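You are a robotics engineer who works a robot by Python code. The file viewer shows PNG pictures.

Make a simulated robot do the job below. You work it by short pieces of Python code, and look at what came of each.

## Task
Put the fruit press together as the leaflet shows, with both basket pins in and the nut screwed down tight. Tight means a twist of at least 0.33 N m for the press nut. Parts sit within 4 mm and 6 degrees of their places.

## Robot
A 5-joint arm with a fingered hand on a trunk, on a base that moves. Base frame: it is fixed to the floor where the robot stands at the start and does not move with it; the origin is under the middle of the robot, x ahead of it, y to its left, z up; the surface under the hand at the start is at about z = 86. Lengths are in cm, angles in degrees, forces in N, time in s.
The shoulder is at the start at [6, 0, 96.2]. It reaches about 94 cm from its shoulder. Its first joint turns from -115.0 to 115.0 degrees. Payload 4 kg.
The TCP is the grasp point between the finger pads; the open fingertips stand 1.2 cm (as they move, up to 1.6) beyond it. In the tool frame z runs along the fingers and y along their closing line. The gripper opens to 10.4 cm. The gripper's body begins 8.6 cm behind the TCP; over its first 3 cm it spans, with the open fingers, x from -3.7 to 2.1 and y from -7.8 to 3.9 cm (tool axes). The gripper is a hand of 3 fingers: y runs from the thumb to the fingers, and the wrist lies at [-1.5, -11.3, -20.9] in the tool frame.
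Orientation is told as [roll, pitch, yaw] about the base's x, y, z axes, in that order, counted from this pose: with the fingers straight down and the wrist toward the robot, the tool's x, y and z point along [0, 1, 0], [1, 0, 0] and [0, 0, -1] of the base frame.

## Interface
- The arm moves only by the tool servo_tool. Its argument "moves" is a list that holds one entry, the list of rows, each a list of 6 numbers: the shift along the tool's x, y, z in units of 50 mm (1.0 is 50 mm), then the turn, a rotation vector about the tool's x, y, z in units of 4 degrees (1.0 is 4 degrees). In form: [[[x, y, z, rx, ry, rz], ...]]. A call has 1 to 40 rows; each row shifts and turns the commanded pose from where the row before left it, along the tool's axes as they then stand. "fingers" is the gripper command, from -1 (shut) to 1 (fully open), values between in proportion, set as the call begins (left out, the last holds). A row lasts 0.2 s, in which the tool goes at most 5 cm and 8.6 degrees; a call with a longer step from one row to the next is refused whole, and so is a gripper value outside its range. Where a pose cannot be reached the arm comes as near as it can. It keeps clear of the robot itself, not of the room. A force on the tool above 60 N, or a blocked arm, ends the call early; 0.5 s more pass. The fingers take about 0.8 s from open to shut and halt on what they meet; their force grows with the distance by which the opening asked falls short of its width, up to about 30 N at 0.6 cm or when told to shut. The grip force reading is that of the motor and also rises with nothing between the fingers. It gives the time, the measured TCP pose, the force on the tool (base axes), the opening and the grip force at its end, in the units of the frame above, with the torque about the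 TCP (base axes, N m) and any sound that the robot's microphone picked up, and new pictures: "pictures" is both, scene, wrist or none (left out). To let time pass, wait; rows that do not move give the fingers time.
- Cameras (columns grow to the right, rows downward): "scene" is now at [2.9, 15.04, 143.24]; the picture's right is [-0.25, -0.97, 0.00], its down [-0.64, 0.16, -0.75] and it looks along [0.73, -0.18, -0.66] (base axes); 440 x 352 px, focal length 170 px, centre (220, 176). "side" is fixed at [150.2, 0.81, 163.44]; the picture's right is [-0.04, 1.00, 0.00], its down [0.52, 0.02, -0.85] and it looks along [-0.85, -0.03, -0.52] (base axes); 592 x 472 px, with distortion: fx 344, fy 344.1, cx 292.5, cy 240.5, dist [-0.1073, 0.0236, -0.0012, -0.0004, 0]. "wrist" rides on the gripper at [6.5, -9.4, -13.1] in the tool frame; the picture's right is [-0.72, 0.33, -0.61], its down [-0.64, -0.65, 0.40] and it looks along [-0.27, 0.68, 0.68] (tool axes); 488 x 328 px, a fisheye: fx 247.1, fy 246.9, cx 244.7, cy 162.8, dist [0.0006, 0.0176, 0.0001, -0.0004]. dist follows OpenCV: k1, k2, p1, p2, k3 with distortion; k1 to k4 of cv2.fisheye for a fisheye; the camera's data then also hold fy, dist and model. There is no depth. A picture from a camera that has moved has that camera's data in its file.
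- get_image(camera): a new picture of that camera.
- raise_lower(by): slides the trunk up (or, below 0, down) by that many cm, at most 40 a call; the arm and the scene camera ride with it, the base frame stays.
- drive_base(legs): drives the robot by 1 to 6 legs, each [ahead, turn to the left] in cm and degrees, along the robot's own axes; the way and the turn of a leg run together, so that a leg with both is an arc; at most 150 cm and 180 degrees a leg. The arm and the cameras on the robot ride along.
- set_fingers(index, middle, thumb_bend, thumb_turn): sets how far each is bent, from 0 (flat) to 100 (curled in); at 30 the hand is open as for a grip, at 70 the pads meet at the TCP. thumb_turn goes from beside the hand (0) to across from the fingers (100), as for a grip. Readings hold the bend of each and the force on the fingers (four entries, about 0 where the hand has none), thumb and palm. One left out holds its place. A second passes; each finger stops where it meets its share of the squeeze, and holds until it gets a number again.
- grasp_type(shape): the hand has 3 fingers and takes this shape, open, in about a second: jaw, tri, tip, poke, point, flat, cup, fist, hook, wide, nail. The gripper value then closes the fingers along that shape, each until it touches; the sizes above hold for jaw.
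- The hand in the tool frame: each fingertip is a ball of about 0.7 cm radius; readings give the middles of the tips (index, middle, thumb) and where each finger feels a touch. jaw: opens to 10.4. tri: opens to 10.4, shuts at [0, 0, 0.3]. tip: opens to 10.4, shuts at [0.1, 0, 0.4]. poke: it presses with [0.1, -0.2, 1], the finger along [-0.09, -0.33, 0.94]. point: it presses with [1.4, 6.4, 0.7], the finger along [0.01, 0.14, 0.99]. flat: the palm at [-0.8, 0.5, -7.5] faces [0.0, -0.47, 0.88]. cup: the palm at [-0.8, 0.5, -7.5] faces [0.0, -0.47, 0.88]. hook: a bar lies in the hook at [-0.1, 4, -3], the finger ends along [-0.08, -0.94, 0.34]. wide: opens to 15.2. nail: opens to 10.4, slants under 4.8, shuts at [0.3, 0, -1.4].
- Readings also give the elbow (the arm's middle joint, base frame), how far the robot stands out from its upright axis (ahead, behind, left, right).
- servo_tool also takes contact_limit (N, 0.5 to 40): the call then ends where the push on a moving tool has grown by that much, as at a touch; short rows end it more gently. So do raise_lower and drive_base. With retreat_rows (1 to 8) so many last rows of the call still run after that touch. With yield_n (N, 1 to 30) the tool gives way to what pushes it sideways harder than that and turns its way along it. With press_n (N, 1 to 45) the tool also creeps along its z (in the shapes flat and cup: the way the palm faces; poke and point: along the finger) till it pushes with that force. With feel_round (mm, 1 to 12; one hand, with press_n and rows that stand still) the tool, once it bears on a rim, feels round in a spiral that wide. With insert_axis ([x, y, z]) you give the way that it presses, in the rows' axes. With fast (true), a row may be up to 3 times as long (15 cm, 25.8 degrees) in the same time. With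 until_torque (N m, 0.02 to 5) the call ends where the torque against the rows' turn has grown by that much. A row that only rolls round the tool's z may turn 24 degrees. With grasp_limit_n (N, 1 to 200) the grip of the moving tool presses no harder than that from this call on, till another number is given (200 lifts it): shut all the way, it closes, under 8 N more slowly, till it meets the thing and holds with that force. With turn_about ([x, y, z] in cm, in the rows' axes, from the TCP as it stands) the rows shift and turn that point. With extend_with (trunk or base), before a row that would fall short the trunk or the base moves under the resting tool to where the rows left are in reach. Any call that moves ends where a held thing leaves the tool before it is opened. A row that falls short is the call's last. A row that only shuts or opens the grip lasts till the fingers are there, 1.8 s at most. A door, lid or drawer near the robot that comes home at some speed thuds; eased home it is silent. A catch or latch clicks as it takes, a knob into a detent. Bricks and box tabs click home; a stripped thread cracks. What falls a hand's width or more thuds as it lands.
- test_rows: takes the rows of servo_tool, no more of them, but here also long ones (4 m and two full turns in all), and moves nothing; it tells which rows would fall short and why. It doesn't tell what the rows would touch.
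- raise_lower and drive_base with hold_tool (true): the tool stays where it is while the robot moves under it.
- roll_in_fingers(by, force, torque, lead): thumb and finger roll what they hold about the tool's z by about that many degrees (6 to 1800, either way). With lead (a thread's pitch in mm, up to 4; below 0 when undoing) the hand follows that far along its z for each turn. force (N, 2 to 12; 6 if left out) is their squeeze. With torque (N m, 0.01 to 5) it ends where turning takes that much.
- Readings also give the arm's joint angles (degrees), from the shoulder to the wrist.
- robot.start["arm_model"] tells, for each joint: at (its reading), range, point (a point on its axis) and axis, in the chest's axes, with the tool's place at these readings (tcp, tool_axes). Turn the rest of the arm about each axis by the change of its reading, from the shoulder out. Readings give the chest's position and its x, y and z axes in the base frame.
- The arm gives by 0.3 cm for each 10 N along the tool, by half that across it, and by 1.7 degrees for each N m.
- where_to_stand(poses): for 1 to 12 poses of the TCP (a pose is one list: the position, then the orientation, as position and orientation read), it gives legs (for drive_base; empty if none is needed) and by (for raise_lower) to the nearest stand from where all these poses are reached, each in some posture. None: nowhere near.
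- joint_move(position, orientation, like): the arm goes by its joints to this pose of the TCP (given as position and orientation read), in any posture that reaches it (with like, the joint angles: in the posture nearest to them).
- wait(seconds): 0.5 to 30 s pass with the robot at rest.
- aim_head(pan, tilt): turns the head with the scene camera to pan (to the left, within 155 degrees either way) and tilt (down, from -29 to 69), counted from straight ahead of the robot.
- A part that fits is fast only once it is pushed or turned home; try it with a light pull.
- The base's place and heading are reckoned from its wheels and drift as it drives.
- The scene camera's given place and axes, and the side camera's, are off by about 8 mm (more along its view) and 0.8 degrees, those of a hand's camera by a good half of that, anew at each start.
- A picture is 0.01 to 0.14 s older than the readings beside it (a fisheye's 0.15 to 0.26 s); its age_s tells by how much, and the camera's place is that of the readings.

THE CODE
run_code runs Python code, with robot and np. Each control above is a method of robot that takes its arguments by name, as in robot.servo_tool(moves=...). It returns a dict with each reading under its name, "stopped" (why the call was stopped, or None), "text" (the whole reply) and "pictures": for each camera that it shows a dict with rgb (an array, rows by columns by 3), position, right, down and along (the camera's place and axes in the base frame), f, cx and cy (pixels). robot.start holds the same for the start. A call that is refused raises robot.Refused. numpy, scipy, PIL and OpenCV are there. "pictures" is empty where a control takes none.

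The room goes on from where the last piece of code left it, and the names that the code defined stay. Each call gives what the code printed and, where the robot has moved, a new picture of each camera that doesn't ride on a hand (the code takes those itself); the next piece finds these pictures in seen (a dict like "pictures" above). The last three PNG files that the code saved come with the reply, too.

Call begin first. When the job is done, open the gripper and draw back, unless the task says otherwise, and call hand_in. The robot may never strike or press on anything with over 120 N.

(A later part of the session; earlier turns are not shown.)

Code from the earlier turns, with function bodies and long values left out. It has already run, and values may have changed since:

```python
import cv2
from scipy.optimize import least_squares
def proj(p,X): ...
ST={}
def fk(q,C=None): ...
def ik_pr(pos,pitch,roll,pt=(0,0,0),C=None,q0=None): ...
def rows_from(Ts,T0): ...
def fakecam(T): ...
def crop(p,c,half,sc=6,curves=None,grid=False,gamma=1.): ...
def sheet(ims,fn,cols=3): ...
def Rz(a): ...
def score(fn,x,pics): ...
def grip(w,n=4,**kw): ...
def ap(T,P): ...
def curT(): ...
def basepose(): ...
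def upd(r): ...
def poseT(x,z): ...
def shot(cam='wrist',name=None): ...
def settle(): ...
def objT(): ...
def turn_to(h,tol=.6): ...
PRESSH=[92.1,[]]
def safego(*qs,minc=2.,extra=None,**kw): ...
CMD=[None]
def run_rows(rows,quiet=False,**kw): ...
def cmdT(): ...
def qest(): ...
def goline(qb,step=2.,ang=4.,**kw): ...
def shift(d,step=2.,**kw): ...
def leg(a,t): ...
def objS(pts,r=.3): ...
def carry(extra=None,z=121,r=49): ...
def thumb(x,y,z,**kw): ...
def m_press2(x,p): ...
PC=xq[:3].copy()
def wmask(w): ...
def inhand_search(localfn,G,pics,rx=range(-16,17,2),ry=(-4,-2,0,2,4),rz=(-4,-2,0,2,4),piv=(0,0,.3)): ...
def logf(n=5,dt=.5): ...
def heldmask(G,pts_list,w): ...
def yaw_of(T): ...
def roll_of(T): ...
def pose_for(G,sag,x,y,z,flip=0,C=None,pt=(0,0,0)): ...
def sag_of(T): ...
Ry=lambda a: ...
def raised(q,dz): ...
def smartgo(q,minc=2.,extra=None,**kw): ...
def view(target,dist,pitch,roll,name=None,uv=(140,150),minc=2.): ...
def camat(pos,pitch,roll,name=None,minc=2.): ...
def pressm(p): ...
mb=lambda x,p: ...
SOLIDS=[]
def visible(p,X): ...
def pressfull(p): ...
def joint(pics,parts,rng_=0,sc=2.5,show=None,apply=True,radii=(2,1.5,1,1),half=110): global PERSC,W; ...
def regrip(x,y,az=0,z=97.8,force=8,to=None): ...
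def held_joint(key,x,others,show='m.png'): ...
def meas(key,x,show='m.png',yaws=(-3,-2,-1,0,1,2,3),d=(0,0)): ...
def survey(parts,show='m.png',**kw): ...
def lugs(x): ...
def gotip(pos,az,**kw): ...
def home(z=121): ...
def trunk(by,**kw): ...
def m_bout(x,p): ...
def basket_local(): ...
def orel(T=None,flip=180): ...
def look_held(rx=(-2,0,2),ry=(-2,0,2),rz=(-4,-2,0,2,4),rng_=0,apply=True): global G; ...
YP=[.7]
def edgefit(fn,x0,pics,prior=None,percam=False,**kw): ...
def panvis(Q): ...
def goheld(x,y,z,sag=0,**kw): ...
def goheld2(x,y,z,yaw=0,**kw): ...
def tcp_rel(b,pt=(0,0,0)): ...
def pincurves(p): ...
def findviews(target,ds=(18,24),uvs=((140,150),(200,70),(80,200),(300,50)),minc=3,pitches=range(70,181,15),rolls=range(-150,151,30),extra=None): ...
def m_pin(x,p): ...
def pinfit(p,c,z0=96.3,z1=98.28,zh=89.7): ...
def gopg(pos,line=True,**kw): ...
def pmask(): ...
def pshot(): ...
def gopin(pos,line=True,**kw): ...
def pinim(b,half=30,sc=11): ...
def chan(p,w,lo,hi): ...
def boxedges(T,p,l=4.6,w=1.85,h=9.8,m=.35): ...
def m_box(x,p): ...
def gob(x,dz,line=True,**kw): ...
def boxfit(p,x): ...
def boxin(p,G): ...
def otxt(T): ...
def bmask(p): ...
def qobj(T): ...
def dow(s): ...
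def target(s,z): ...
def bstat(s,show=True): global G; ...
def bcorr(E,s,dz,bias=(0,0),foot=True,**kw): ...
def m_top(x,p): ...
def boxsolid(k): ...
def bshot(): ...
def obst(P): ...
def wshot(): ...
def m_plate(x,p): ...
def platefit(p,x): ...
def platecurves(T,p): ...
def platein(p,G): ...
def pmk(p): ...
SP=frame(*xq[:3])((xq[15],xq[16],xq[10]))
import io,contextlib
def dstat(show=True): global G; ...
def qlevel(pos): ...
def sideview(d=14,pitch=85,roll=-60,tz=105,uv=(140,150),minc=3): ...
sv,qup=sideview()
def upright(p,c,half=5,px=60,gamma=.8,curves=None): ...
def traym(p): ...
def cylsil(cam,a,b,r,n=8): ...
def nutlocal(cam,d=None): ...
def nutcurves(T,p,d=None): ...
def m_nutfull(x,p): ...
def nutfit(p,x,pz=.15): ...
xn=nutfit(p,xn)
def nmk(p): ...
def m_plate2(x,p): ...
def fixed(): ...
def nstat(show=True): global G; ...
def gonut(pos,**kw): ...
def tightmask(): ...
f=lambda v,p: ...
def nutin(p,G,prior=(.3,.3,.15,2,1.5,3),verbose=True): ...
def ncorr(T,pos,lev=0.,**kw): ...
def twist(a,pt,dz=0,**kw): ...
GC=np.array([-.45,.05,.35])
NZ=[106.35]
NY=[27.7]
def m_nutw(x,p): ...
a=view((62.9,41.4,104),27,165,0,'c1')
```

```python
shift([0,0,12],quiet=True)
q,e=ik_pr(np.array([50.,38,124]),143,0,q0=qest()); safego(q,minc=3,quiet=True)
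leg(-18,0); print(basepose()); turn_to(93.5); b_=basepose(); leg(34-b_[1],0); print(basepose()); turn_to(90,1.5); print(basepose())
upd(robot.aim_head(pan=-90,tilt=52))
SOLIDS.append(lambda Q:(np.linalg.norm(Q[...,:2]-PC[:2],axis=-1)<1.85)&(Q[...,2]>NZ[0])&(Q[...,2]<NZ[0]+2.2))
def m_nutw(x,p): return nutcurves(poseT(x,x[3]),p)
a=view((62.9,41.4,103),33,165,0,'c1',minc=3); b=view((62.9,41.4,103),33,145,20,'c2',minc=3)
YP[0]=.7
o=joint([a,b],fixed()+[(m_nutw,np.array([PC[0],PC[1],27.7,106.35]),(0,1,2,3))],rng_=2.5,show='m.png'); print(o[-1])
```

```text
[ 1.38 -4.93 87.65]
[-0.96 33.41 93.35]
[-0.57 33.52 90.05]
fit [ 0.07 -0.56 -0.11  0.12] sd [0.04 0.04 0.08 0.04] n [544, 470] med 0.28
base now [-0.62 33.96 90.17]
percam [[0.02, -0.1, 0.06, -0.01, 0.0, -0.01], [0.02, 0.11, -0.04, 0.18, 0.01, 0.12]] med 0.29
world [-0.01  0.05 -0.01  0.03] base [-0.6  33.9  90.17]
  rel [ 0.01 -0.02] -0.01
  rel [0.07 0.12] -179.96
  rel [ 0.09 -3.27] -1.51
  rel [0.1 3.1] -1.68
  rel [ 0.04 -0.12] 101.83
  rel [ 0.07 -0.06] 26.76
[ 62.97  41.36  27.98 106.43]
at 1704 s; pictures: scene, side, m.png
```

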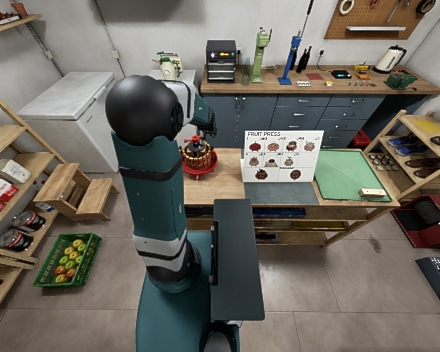

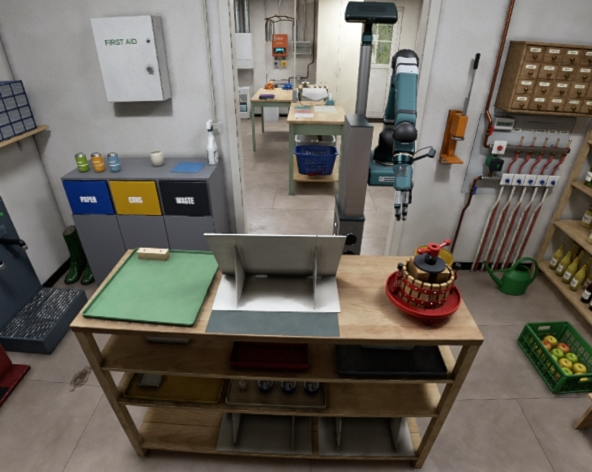

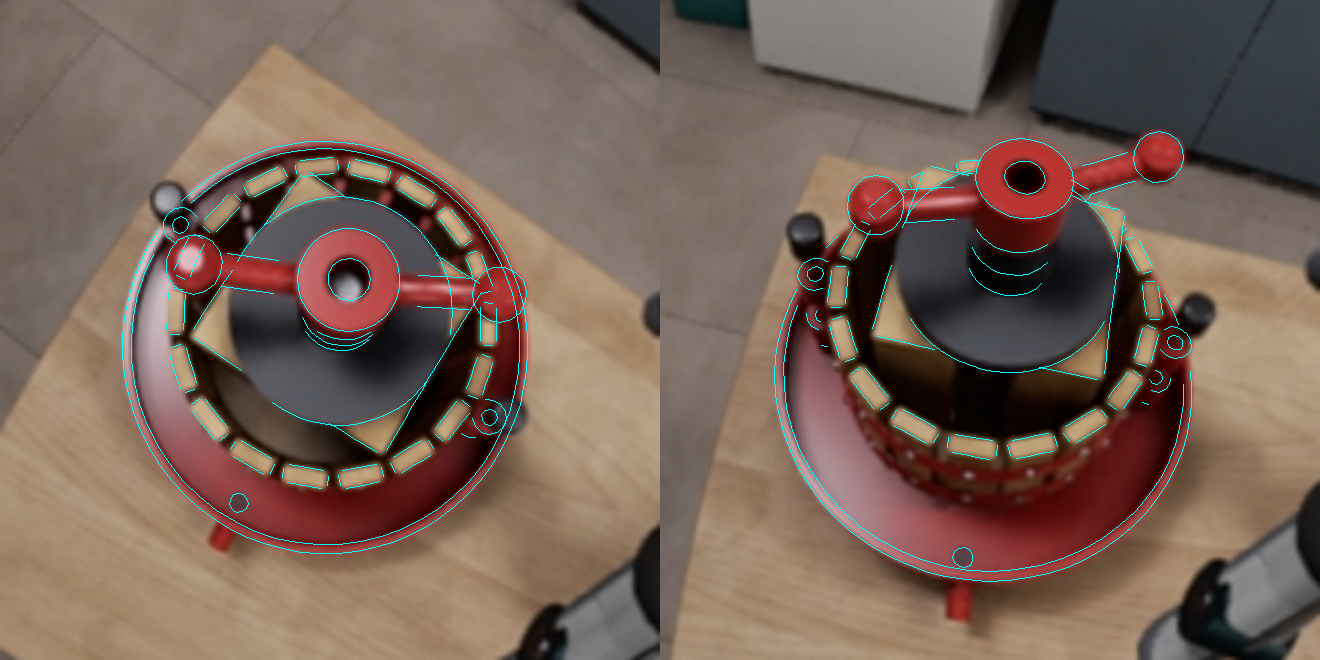

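```python
NY[0]=o[-1][2]; NZ[0]=106.42
sv,qup=sideview(d=21,pitch=85,roll=-60,tz=106,minc=2.5)
xn=np.array([PC[0],PC[1],NY[0],NZ[0]])
sheet([upright(sv,(*PC[:2],106),(8,4.3),80),upright(sv,(*PC[:2],106),(8,4.3),80,curves=m_nutw(xn,sv))],'a.png',1)
safego(qup,minc=2.5,quiet=True)
q,e=ik_pr(np.array([52.,41,122]),143,0,q0=[90,0,120]); safego(q,minc=3,quiet=True)
ims=[]
for sh in('point','poke'):
    upd(robot.grasp_type(shape=sh)); CMD[0]=None; print(sh,ST['fingertips'],ST['bend'],ST['grip_width']); ims.append(crop(wshot(),(290,170),(150,150),2.1,gamma=.7))
sheet(ims,'b.png',2)
```

```text
point [[1.44, 6.3, 0.0], [-0.84, -0.8, -5.25], [1.72, 3.31, -2.72]] [27.0, 96.0, 100.0, 67.0] 0.0
poke [[0.2, 0.6, 0.52], [-0.89, -0.43, -4.49], [1.0, 0.08, -3.93]] [68.0, 91.0, 100.0, 96.0] 0.0
at 1720 s; pictures: scene, side, a.png, b.png
```

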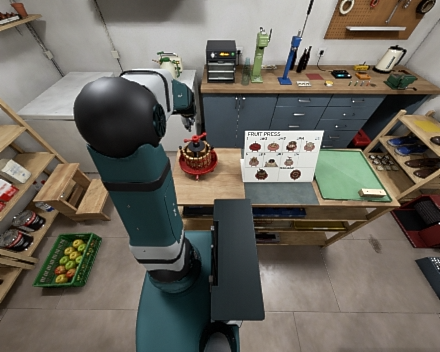

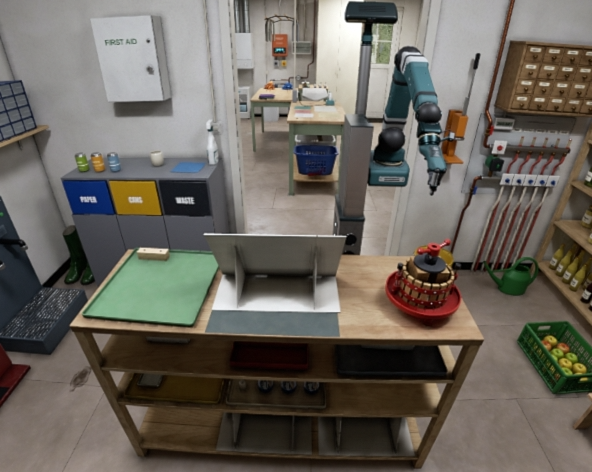

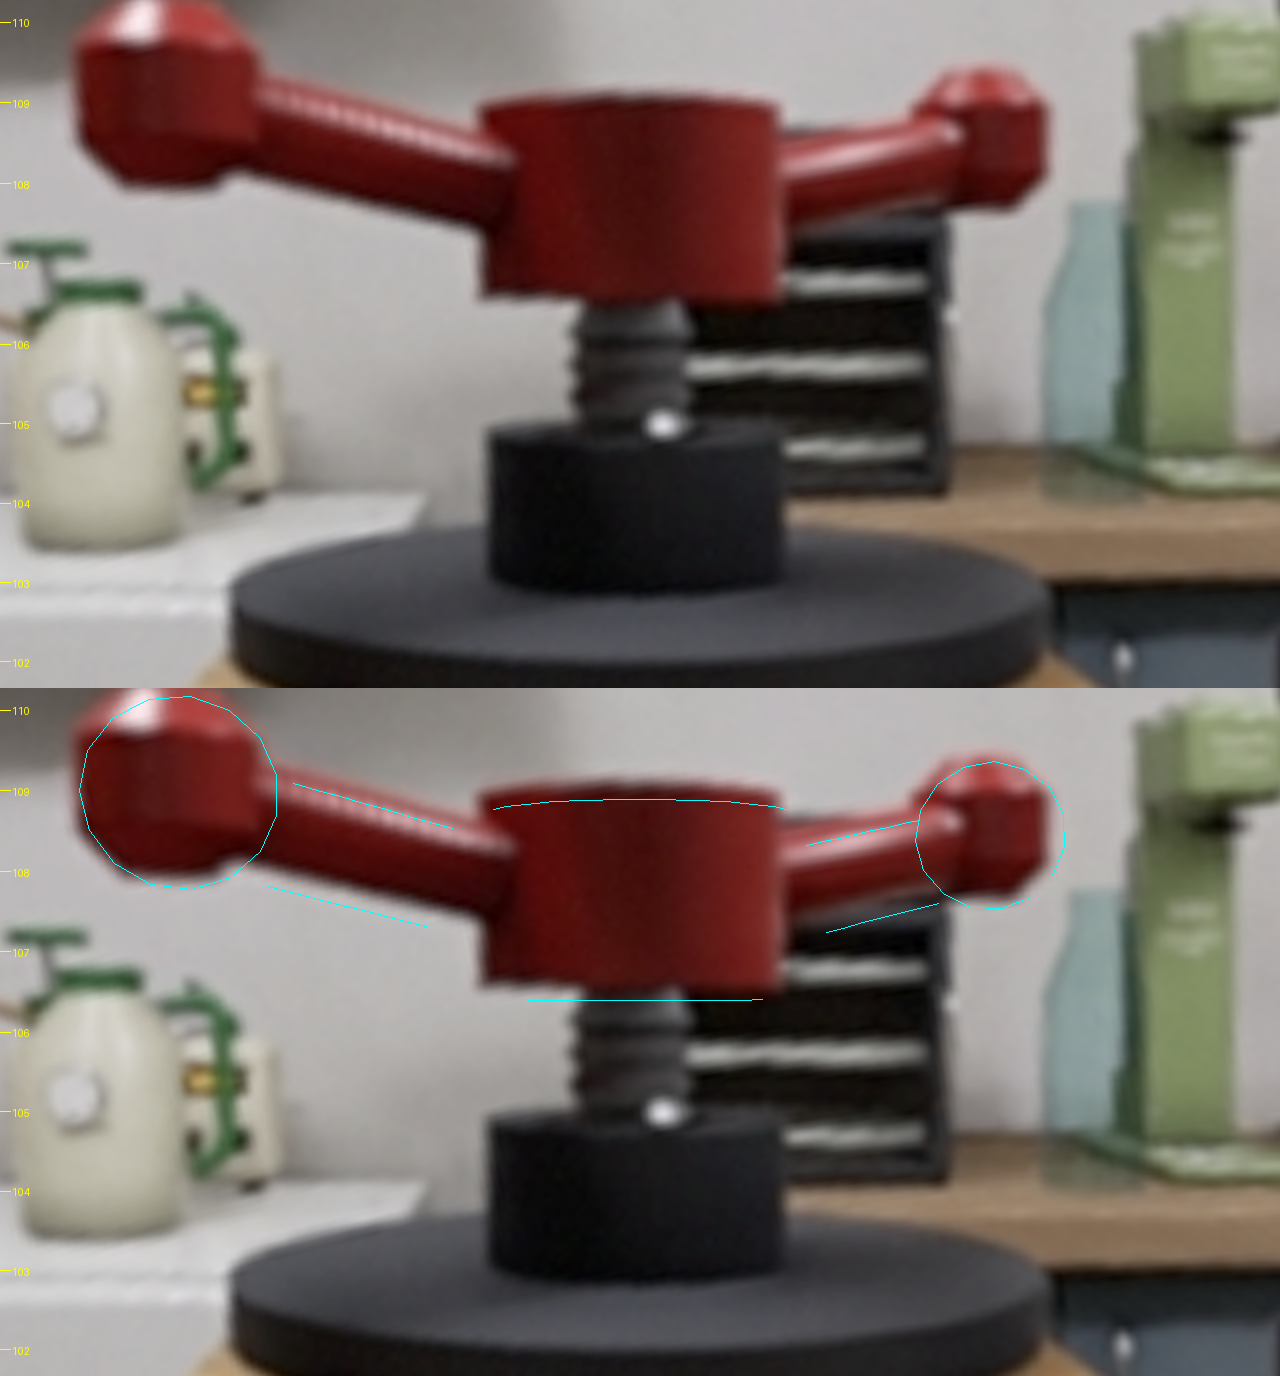

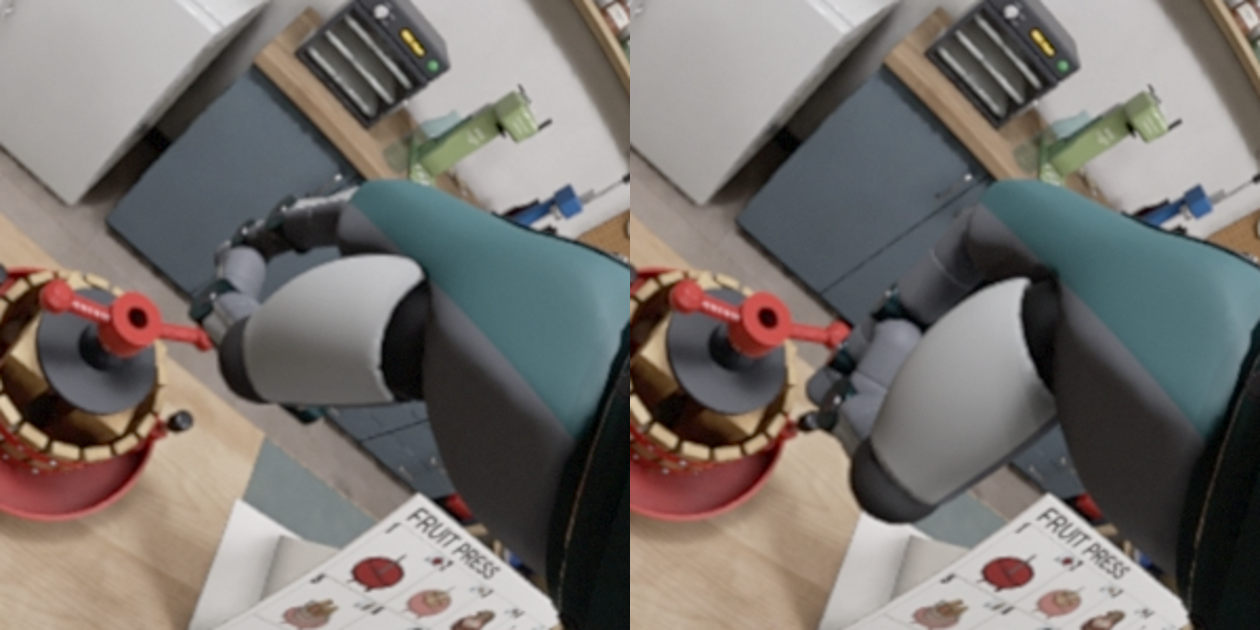

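```python
upd(robot.grasp_type(shape='point')); upd(robot.set_fingers(thumb_bend=10,thumb_turn=100)); CMD[0]=None
print(ST['fingertips'],ST['bend'],ST['finger forces']); settle(); print(ST['fingertips'],ST['bend'])
FT=np.array(ST['fingertips'][0])
q,e=ik_pr(np.array([58.,41.4,118]),160,0,pt=FT,q0=qest()); goline(q,quiet=True)
p=wshot(); sd=shot('side'); sc_=shot('scene')
T=curT(); tips=[[ap(T,t)] for t in ST['fingertips']]; print(tips)
sheet([crop(p,(244,164),(160,160),2,gamma=.7,curves=[[ap(p['tcp'],FT)]]),crop(sd,ap(T,(0,0,-3)),40,8,gamma=.7),crop(sc_,ap(T,(0,0,-3)),40,8,gamma=.7)],'a.png',2)
```

```text
[[1.44, 6.35, -0.03], [-0.95, -0.67, -5.69], [0.77, -1.51, 0.43]] [28.0, 100.0, 34.0, 94.0] [0.1, 0.0, 0.0, 0.0, 0.0, 0.0]
[[1.44, 6.35, -0.03], [-0.95, -0.67, -5.69], [0.43, -4.42, 0.63]] [28.0, 100.0, 34.0, 96.0]
[[array([ 57.87,  41.28, 118.08])], [array([ 52.73,  39.03, 125.53])], [array([ 44.93,  40.32, 122.33])]]
at 1725 s; pictures: scene, side, a.png
```

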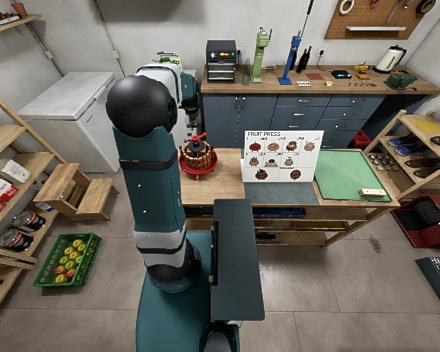

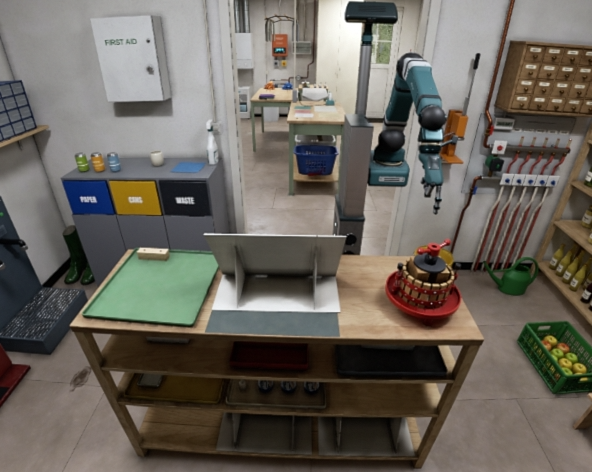

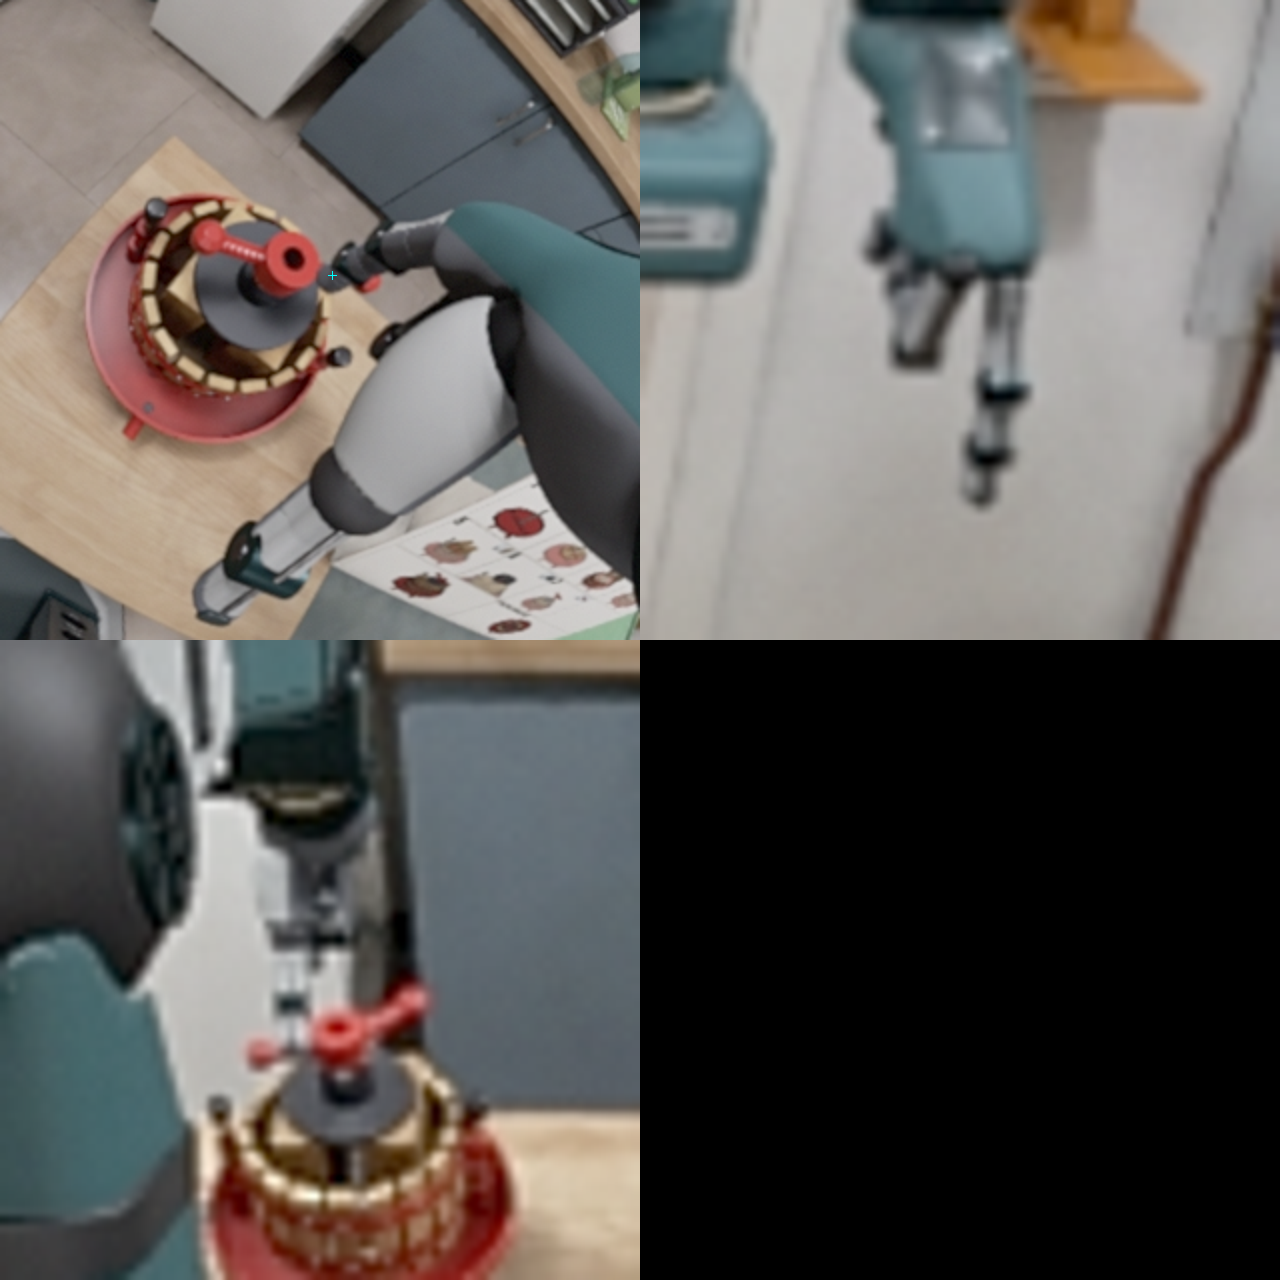

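```python
print(ST['fingertips'],ST['bend']); FT=np.array([1.44,6.33,0.])
RC=3.6
def fpos(az,z,r=None): r=RC if r is None else r; return np.array([PC[0]+r*np.cos(np.radians(az)),PC[1]+r*np.sin(np.radians(az)),z])
def qf(pos,q0=None):
    q,e=ik_pr(pos,160,0,pt=FT,q0=qest() if q0 is None else q0); assert e<.05,(q,e); return q
def fmask():
    m=wmask(12.); f=fakecam(np.eye(4))
    u=proj(f,np.array([FT,FT+[0,0,-3],FT+[0,-2,-7]])).round().astype(int)
    for i in(0,1): cv2.line(m,tuple(int(v) for v in u[i]),tuple(int(v) for v in u[i+1]),0,30)
    return m
FM_=fmask()
def fstat(yaw,z,show=True,fn='a.png'):
    settle(); p=shot('wrist'); p['mask']=FM_
    with contextlib.redirect_stdout(io.StringIO()):
        best=max(np.arange(yaw-24,yaw+25,3),key=lambda y:score(m_nutw,[PC[0],PC[1],y,z],[p]))
        o=joint([p],fixed()+[(m_nutw,np.array([PC[0],PC[1],best,z]),(2,3))])
    xn=o[-1]; f=ap(p['tcp'],ST['fingertips'][0]); v=f[:2]-PC[:2]; F=np.array(ST['mean force']); M=np.array(ST['moment'])
    tq=np.cross(np.r_[v,0]/100,F)[2]
    print('t',ST['time'],'nut yaw %.1f z %.2f'%(xn[2],xn[3]),'finger az %.1f r %.2f z %.2f'%(np.degrees(np.arctan2(v[1],v[0])),np.linalg.norm(v),f[2]),'F',F,'tq %.3f'%tq,'ff',ST['finger forces'],ST.get('sound',''))
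    im=crop(p,(*PC[:2],106),80,2.7,gamma=.8,curves=m_nutw(xn,p)+[[f]]); im0=crop(p,(*PC[:2],106),80,2.7,gamma=.8)
    if show: sheet([im0,im],fn,2)
    return p,xn,im
YP[0]=.15
goline(qf(fpos(165,112)),quiet=True); p,xn,_=fstat(NY[0],NZ[0],False)
goline(qf(fpos(165,108.0)),step=.4,contact_limit=2); p,xn,_=fstat(NY[0],NZ[0])
```

```text
[[1.44, 6.35, -0.03], [-0.95, -0.67, -5.69], [0.11, -7.23, -0.35]] [28.0, 100.0, 15.0, 95.0]
t 1726.9 nut yaw 27.8 z 106.59 finger az 164.9 r 3.57 z 112.03 F [ 0.08  0.17 -0.13] tq -0.007 ff [0.0, 0.1, 0.1, 0.0, 0.0, 0.1] 
t 1729.5 pos [ 53.36  40.97 109.68] ori [ 0.1 17.  -0.7] F [0.4, -0.2, -0.4] M [-0.01, -0.01, 0.0] w 12.29 gf 0.0 q [90.7 28.5 99.6 32.   0.2] stop: None 
   meas-cmd [-0.    0.02 -0.17] [ 0.1  -0.01 -0.33]
t 1730.0 nut yaw 28.1 z 106.57 finger az 166.5 r 3.41 z 107.95 F [-0.19 -0.33 -0.01] tq 0.012 ff [0.0, 0.0, 0.1, 0.0, 0.0, 0.0]
at 1730 s; pictures: scene, side, a.png
```

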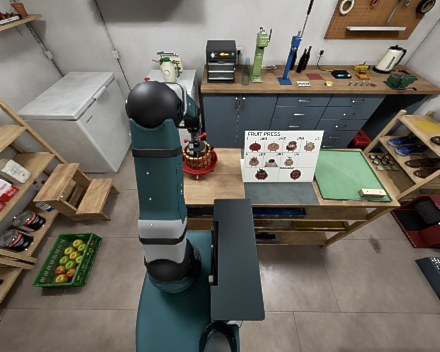

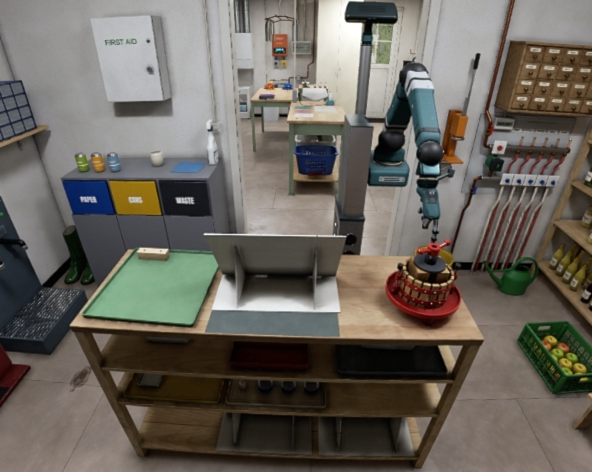

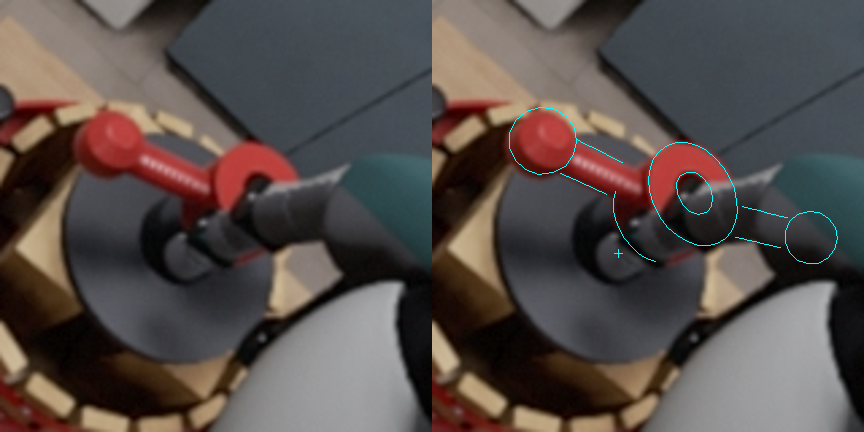

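```python
AZ=[165.]; FZ=[108.12]
def spin(da,pitch=.4,lim=4.,stepdeg=6,r=None,**kw):
    n=max(1,int(np.ceil(abs(da)/stepdeg))); q=qest(); Ts=[]
    for i in range(1,n+1):
        q=qf(fpos(AZ[0]-da*i/n,FZ[0]-pitch*da*i/n/360,r),q); Ts.append(fk(q))
    res=run_rows(rows_from(Ts,cmdT()),quiet=True,contact_limit=lim,**kw)
    if res['stopped']:
        f=ap(curT(),FT); a=np.degrees(np.arctan2(f[1]-PC[1],f[0]-PC[0])); da=(AZ[0]-a+90)%360-90; print('STOP after',round(da,1),res['stopped'][:60],ST['contact_force'])
    AZ[0]-=da; FZ[0]-=pitch*da/360
    if res.get('sound'): print('SOUND',res['sound'])
    return res['stopped']
ims=[]
for da in(45,40,45):
    st=spin(da,lim=3.5,stepdeg=4); p,xn,im=fstat(AZ[0]-21-90,FZ[0]-1.55,False); ims.append(im)
    if st: break
sheet(ims,'a.png',3)
```

```text
t 1733.3 nut yaw 11.4 z 106.33 finger az 122.4 r 3.50 z 108.19 F [-0.71 -0.7   0.11] tq 0.034 ff [0.5, 0.0, 0.1, 0.1, 0.1, 0.0] 
t 1736.2 nut yaw -31.0 z 106.41 finger az 81.4 r 3.66 z 108.00 F [-1.42  0.22 -0.02] tq 0.053 ff [1.2, 0.0, 0.0, 0.1, 0.0, 0.0] 
t 1739.7 nut yaw -73.6 z 106.55 finger az 34.9 r 3.49 z 108.00 F [-0.67  1.19  0.05] tq 0.047 ff [1.3, 0.0, 0.1, 0.0, 0.0, 0.0]
at 1740 s; pictures: scene, side, a.png
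```

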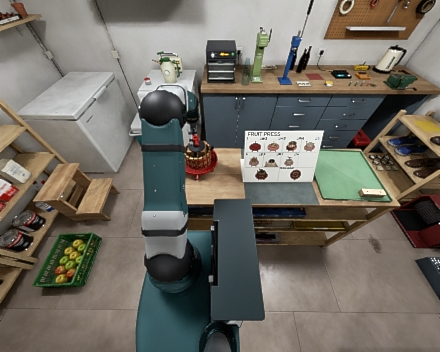

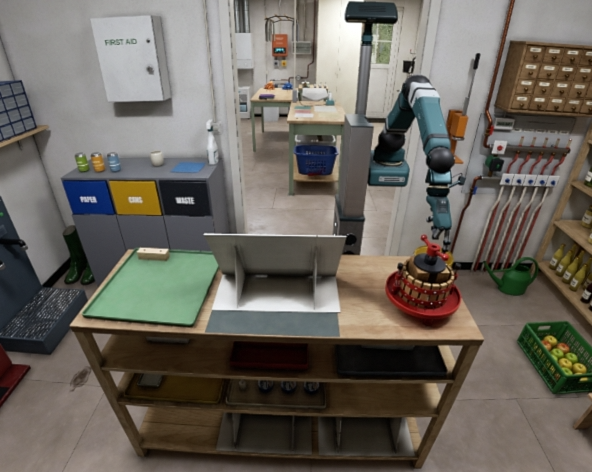

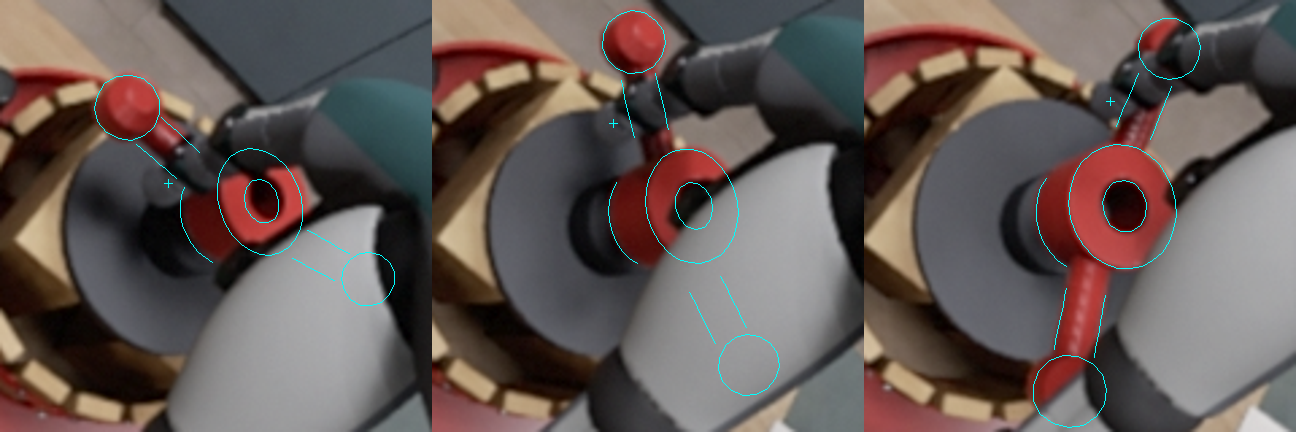

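```python
ims=[]
for da in(90,90,90,90):
    st=spin(da,lim=4.5,stepdeg=6); p,xn,im=fstat(AZ[0]-20-90,FZ[0]-1.55,False); ims.append(im)
    if st: break
sheet(ims,'a.png',3)
```

```text
t 1744.3 nut yaw -161.4 z 106.42 finger az -51.8 r 3.72 z 107.93 F [ 1.28  1.17 -0.13] tq 0.064 ff [1.6, 0.0, 0.0, 0.0, 0.0, 0.0] 
t 1748.4 nut yaw -248.8 z 106.25 finger az -138.9 r 3.58 z 107.83 F [ 0.84 -1.39  0.44] tq 0.057 ff [1.5, 0.0, 0.0, 0.0, 0.0, 0.0] 
t 1752.3 nut yaw -343.8 z 106.02 finger az 130.6 r 3.48 z 107.60 F [-1.07 -0.67  0.14] tq 0.043 ff [1.3, 0.0, 0.1, 0.0, 0.1, 0.0] 
t 1756.3 nut yaw -452.0 z 106.14 finger az 35.3 r 3.45 z 107.59 F [-1.42  1.17 -0.26] tq 0.061 ff [1.4, 0.0, 0.0, 0.0, 0.0, 0.1]
at 1756 s; pictures: scene, side, a.png
```

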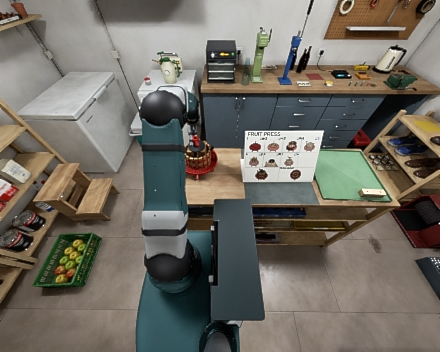

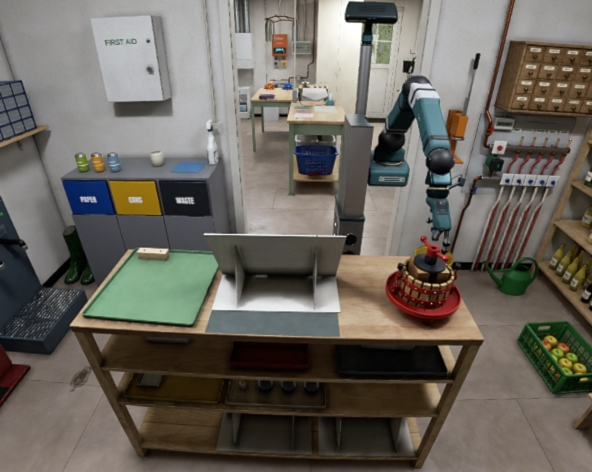

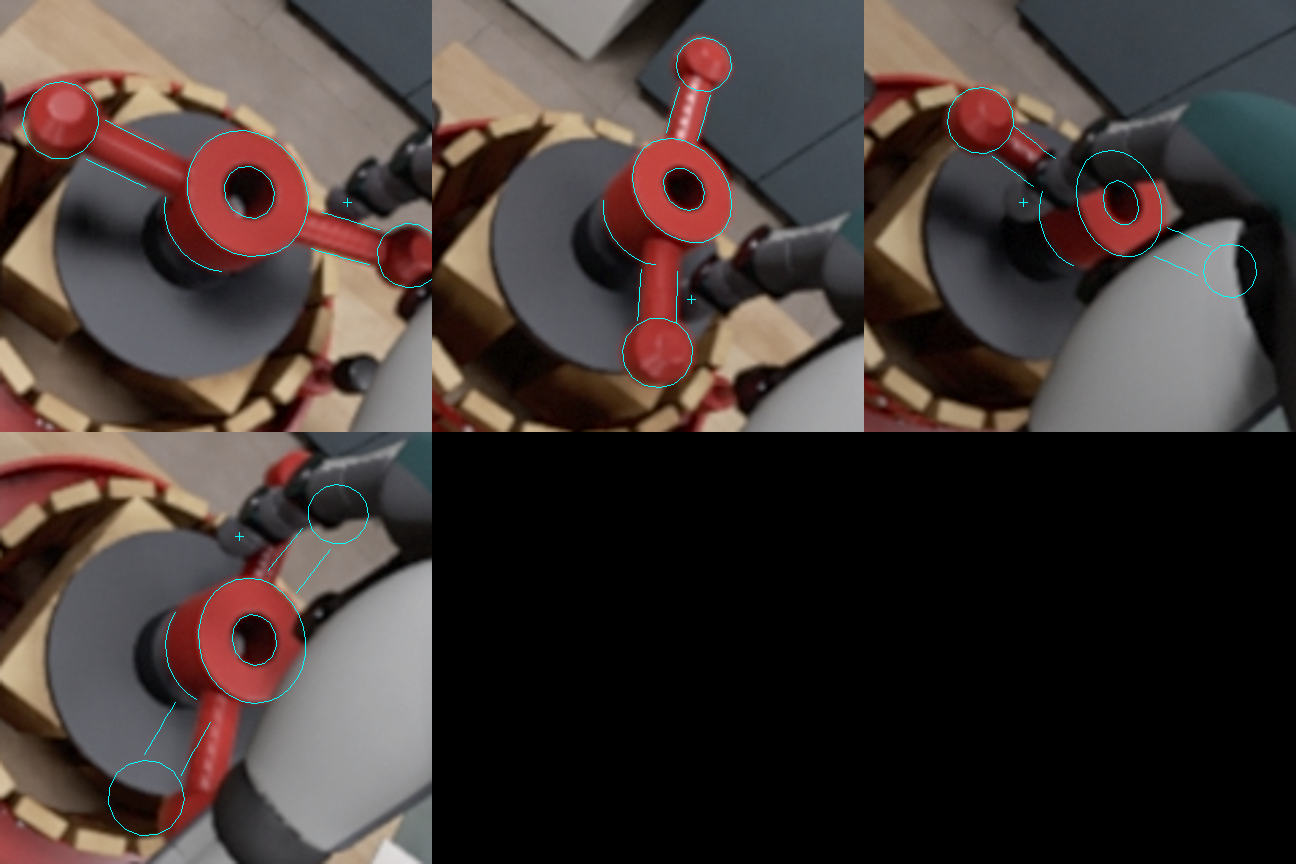

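```python
def fstat(yaw,z,show=True,fn='a.png',span=9):
    settle(); p=shot('wrist'); p['mask']=FM_
    with contextlib.redirect_stdout(io.StringIO()):
        best=max(np.arange(yaw-span,yaw+span+1,3),key=lambda y:score(m_nutw,[PC[0],PC[1],y,z],[p]))
        o=joint([p],fixed()+[(m_nutw,np.array([PC[0],PC[1],best,z]),(2,3))])
    xn=o[-1]; f=ap(p['tcp'],ST['fingertips'][0]); v=f[:2]-PC[:2]; F=np.array(ST['mean force'])
    tq=np.cross(np.r_[v,0]/100,F)[2]
    print('t',ST['time'],'nut yaw %.1f z %.2f'%(xn[2],xn[3]),'finger az %.1f r %.2f z %.2f'%(np.degrees(np.arctan2(v[1],v[0])),np.linalg.norm(v),f[2]),'F',F,'tq %.3f'%tq,'ff',ST['finger forces'][:2],ST.get('sound',''))
    im=crop(p,(*PC[:2],106),80,2.7,gamma=.8,curves=m_nutw(xn,p)+[[f]]); im0=crop(p,(*PC[:2],106),80,2.7,gamma=.8)
    if show: sheet([im0,im],fn,2)
    xn=np.r_[xn,tq]
    return p,xn,im
ims=[]
for da in[90]*9:
    NZ[0]=FZ[0]-1.55
    st=spin(da,lim=4.5,stepdeg=6); p,xn,im=fstat(AZ[0]-19-90,FZ[0]-1.5,False); ims.append(im)
    if st or xn[-1]>.11: break
sheet(ims[-6:],'a.png',3)
```

```text
t 1760.3 nut yaw -522.7 z 105.98 finger az -49.8 r 3.65 z 107.62 F [ 1.23  1.08 -0.14] tq 0.060 ff [1.0, 0.0] 
t 1764.3 nut yaw -609.6 z 105.87 finger az -137.1 r 3.34 z 107.40 F [ 1.07 -1.15  0.28] tq 0.052 ff [1.3, 0.1] 
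t 1768.2 nut yaw -702.7 z 105.62 finger az 129.7 r 3.42 z 107.19 F [-0.64 -1.27 -0.11] tq 0.045 ff [1.4, 0.0] 
t 1772.0 nut yaw -792.6 z 105.71 finger az 35.1 r 3.48 z 107.12 F [-1.19  0.79 -0.01] tq 0.046 ff [1.3, 0.0] 
t 1776.0 nut yaw -882.9 z 105.58 finger az -52.5 r 3.67 z 107.02 F [ 0.6   1.05 -0.4 ] tq 0.041 ff [1.3, 0.1] 
t 1780.0 nut yaw -969.2 z 105.47 finger az -138.3 r 3.62 z 106.93 F [ 0.54 -1.21  0.59] tq 0.046 ff [1.3, 0.0] 
t 1784.0 nut yaw -1065.1 z 105.14 finger az 128.2 r 3.48 z 106.87 F [-1.45 -0.4  -0.63] tq 0.048 ff [1.4, 0.0] 
t 1787.9 nut yaw -1153.1 z 105.25 finger az 34.9 r 3.43 z 106.87 F [-1.14  1.   -0.28] tq 0.051 ff [1.3, 0.0] 
t 1791.8 nut yaw -1240.0 z 105.21 finger az -51.7 r 3.83 z 106.56 F [ 0.72  1.1  -0.19] tq 0.048 ff [1.3, 0.0]
at 1792 s; pictures: scene, side, a.png
```

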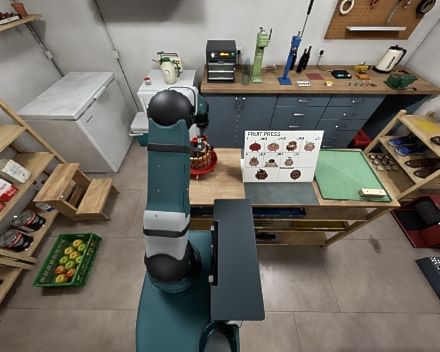

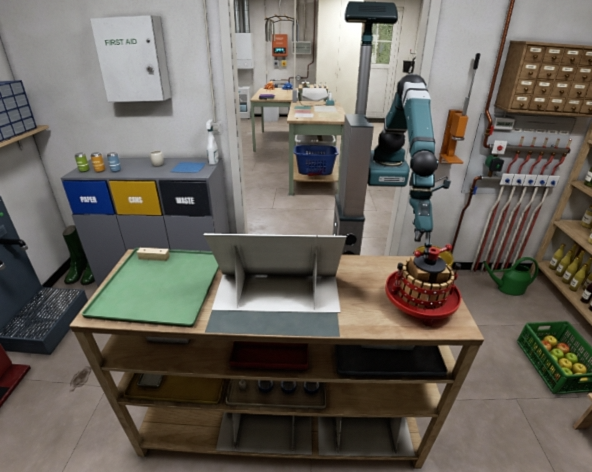

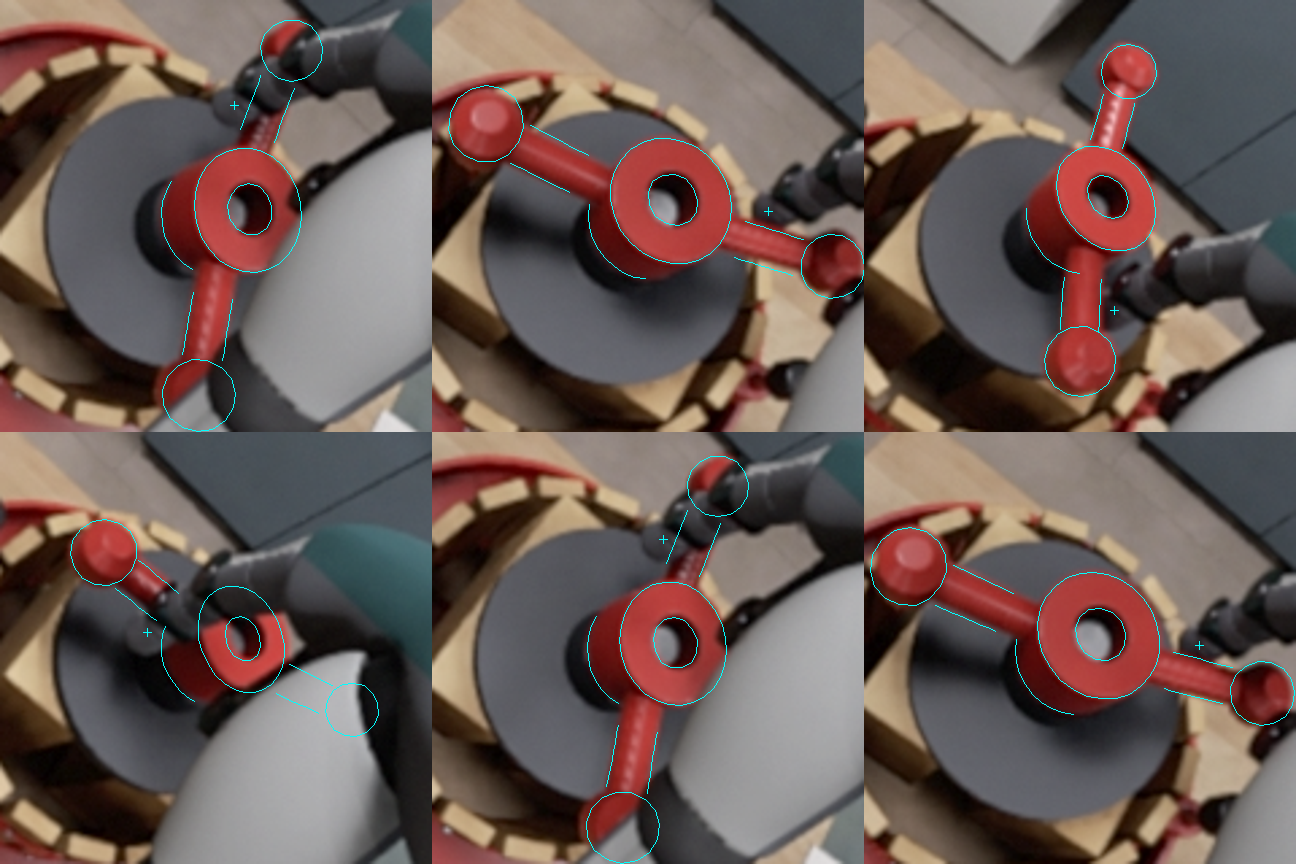

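```python
ims=[]
for da in[30]*14:
    NZ[0]=FZ[0]-1.55
    st=spin(da,lim=3.2,stepdeg=4); p,xn,im=fstat(AZ[0]-19-90,FZ[0]-1.5,False); ims.append(im)
    if st or xn[-1]>.11: break
sheet(ims[-3:],'a.png',3); print(AZ,FZ,ST['fingertips'],ST['moment'])
```

```text
t 1794.3 nut yaw -1271.8 z 105.10 finger az -80.5 r 3.62 z 106.63 F [ 1.12  0.12 -0.04] tq 0.041 ff [1.1, 0.0] 
t 1797.0 nut yaw -1299.3 z 105.10 finger az -108.5 r 3.53 z 106.57 F [ 1.65 -0.72  0.08] tq 0.063 ff [1.0, 0.1] 
t 1799.5 nut yaw -1328.7 z 105.07 finger az -138.7 r 3.38 z 106.62 F [ 1.15 -1.52  0.37] tq 0.064 ff [1.5, 0.0] 
t 1801.9 nut yaw -1360.4 z 104.89 finger az -170.3 r 3.50 z 106.49 F [ 0.5  -1.58 -0.37] tq 0.057 ff [1.5, 0.0] 
t 1804.4 nut yaw -1395.5 z 105.12 finger az 160.1 r 3.18 z 106.53 F [-0.54 -1.74  0.48] tq 0.058 ff [1.6, 0.1] 
t 1807.5 nut yaw -1426.8 z 104.86 finger az 125.6 r 3.53 z 106.33 F [-1.11 -0.53  0.16] tq 0.043 ff [1.2, 0.0] 
t 1810.1 nut yaw -1452.1 z 105.13 finger az 98.5 r 3.59 z 106.47 F [-2.18 -0.43 -0.13] tq 0.080 ff [1.8, 0.0] 
STOP after 15.9 stopped in row 7: the force on the tool changed by as much a [-2.4, 0.5, 0.1]
t 1812.5 nut yaw -1465.9 z 104.73 finger az 86.7 r 3.57 z 106.33 F [-2.65  0.54 -1.32] tq 0.095 ff [2.6, 0.0] 
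[np.float64(-1360.8964704496698)] [np.float64(106.42455947727824)] [[1.39, 5.88, 0.1], [-0.95, -0.67, -5.69], [0.07, -7.47, -0.59]] [0.01, 0.16, 0.08]
at 1813 s; pictures: scene, side, a.png
```

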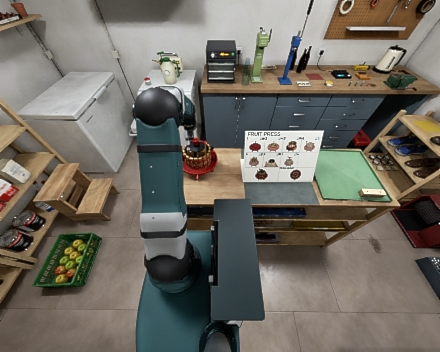

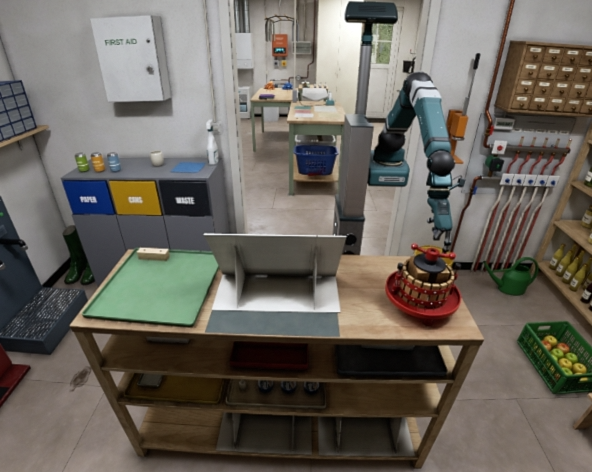

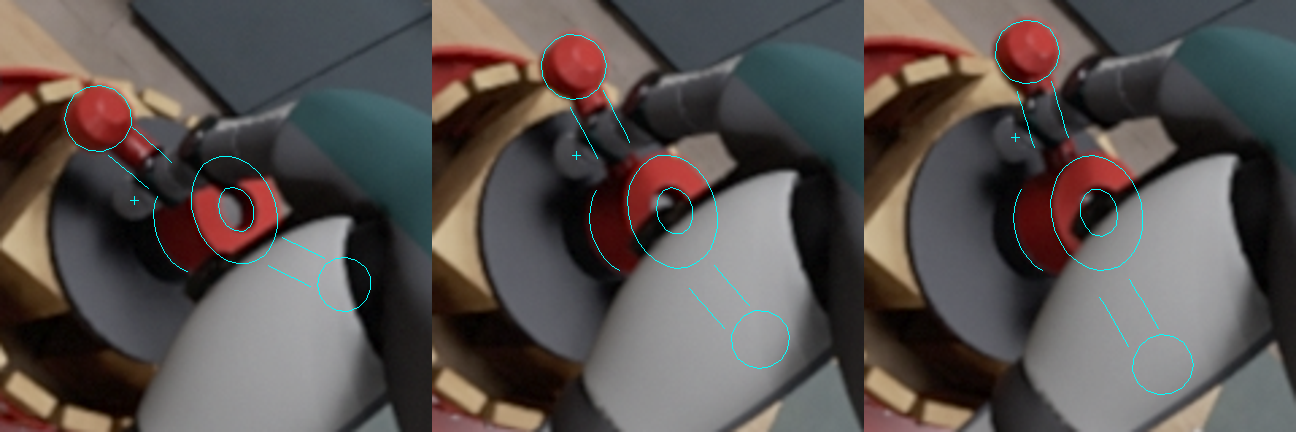

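```python
ims=[]; AZ[0]=-1440+86.; FZ[0]=106.42; NZ[0]=104.88; yw=-1466.
for da in[10]*6:
    st=spin(da,pitch=0,lim=5,stepdeg=2); p,xn,im=fstat(yw-8,104.88,False); yw=xn[2]; ims.append(im); print('   ',ST['fingertips'][0],ST['moment'],basepose())
    if st or np.linalg.norm(ST['mean force'][:2])>5.5: break
sheet(ims[-6:],'a.png',3)
```

```text
t 1814.3 nut yaw -1466.5 z 104.78 finger az 85.9 r 3.56 z 106.38 F [-3.36  1.6  -0.87] tq 0.124 ff [3.9, 0.0] 
    [1.45, 5.85, 0.2] [0.0, 0.15, 0.16] [-0.58 33.85 90.28]
t 1816.4 nut yaw -1471.3 z 104.85 finger az 81.4 r 3.48 z 106.45 F [-6.2   2.39  0.19] tq 0.226 ff [5.8, 0.0] 
    [1.5, 5.52, 0.25] [0.04, 0.13, 0.21] [-0.64 33.79 90.25]
at 1817 s; pictures: scene, side, a.png
```

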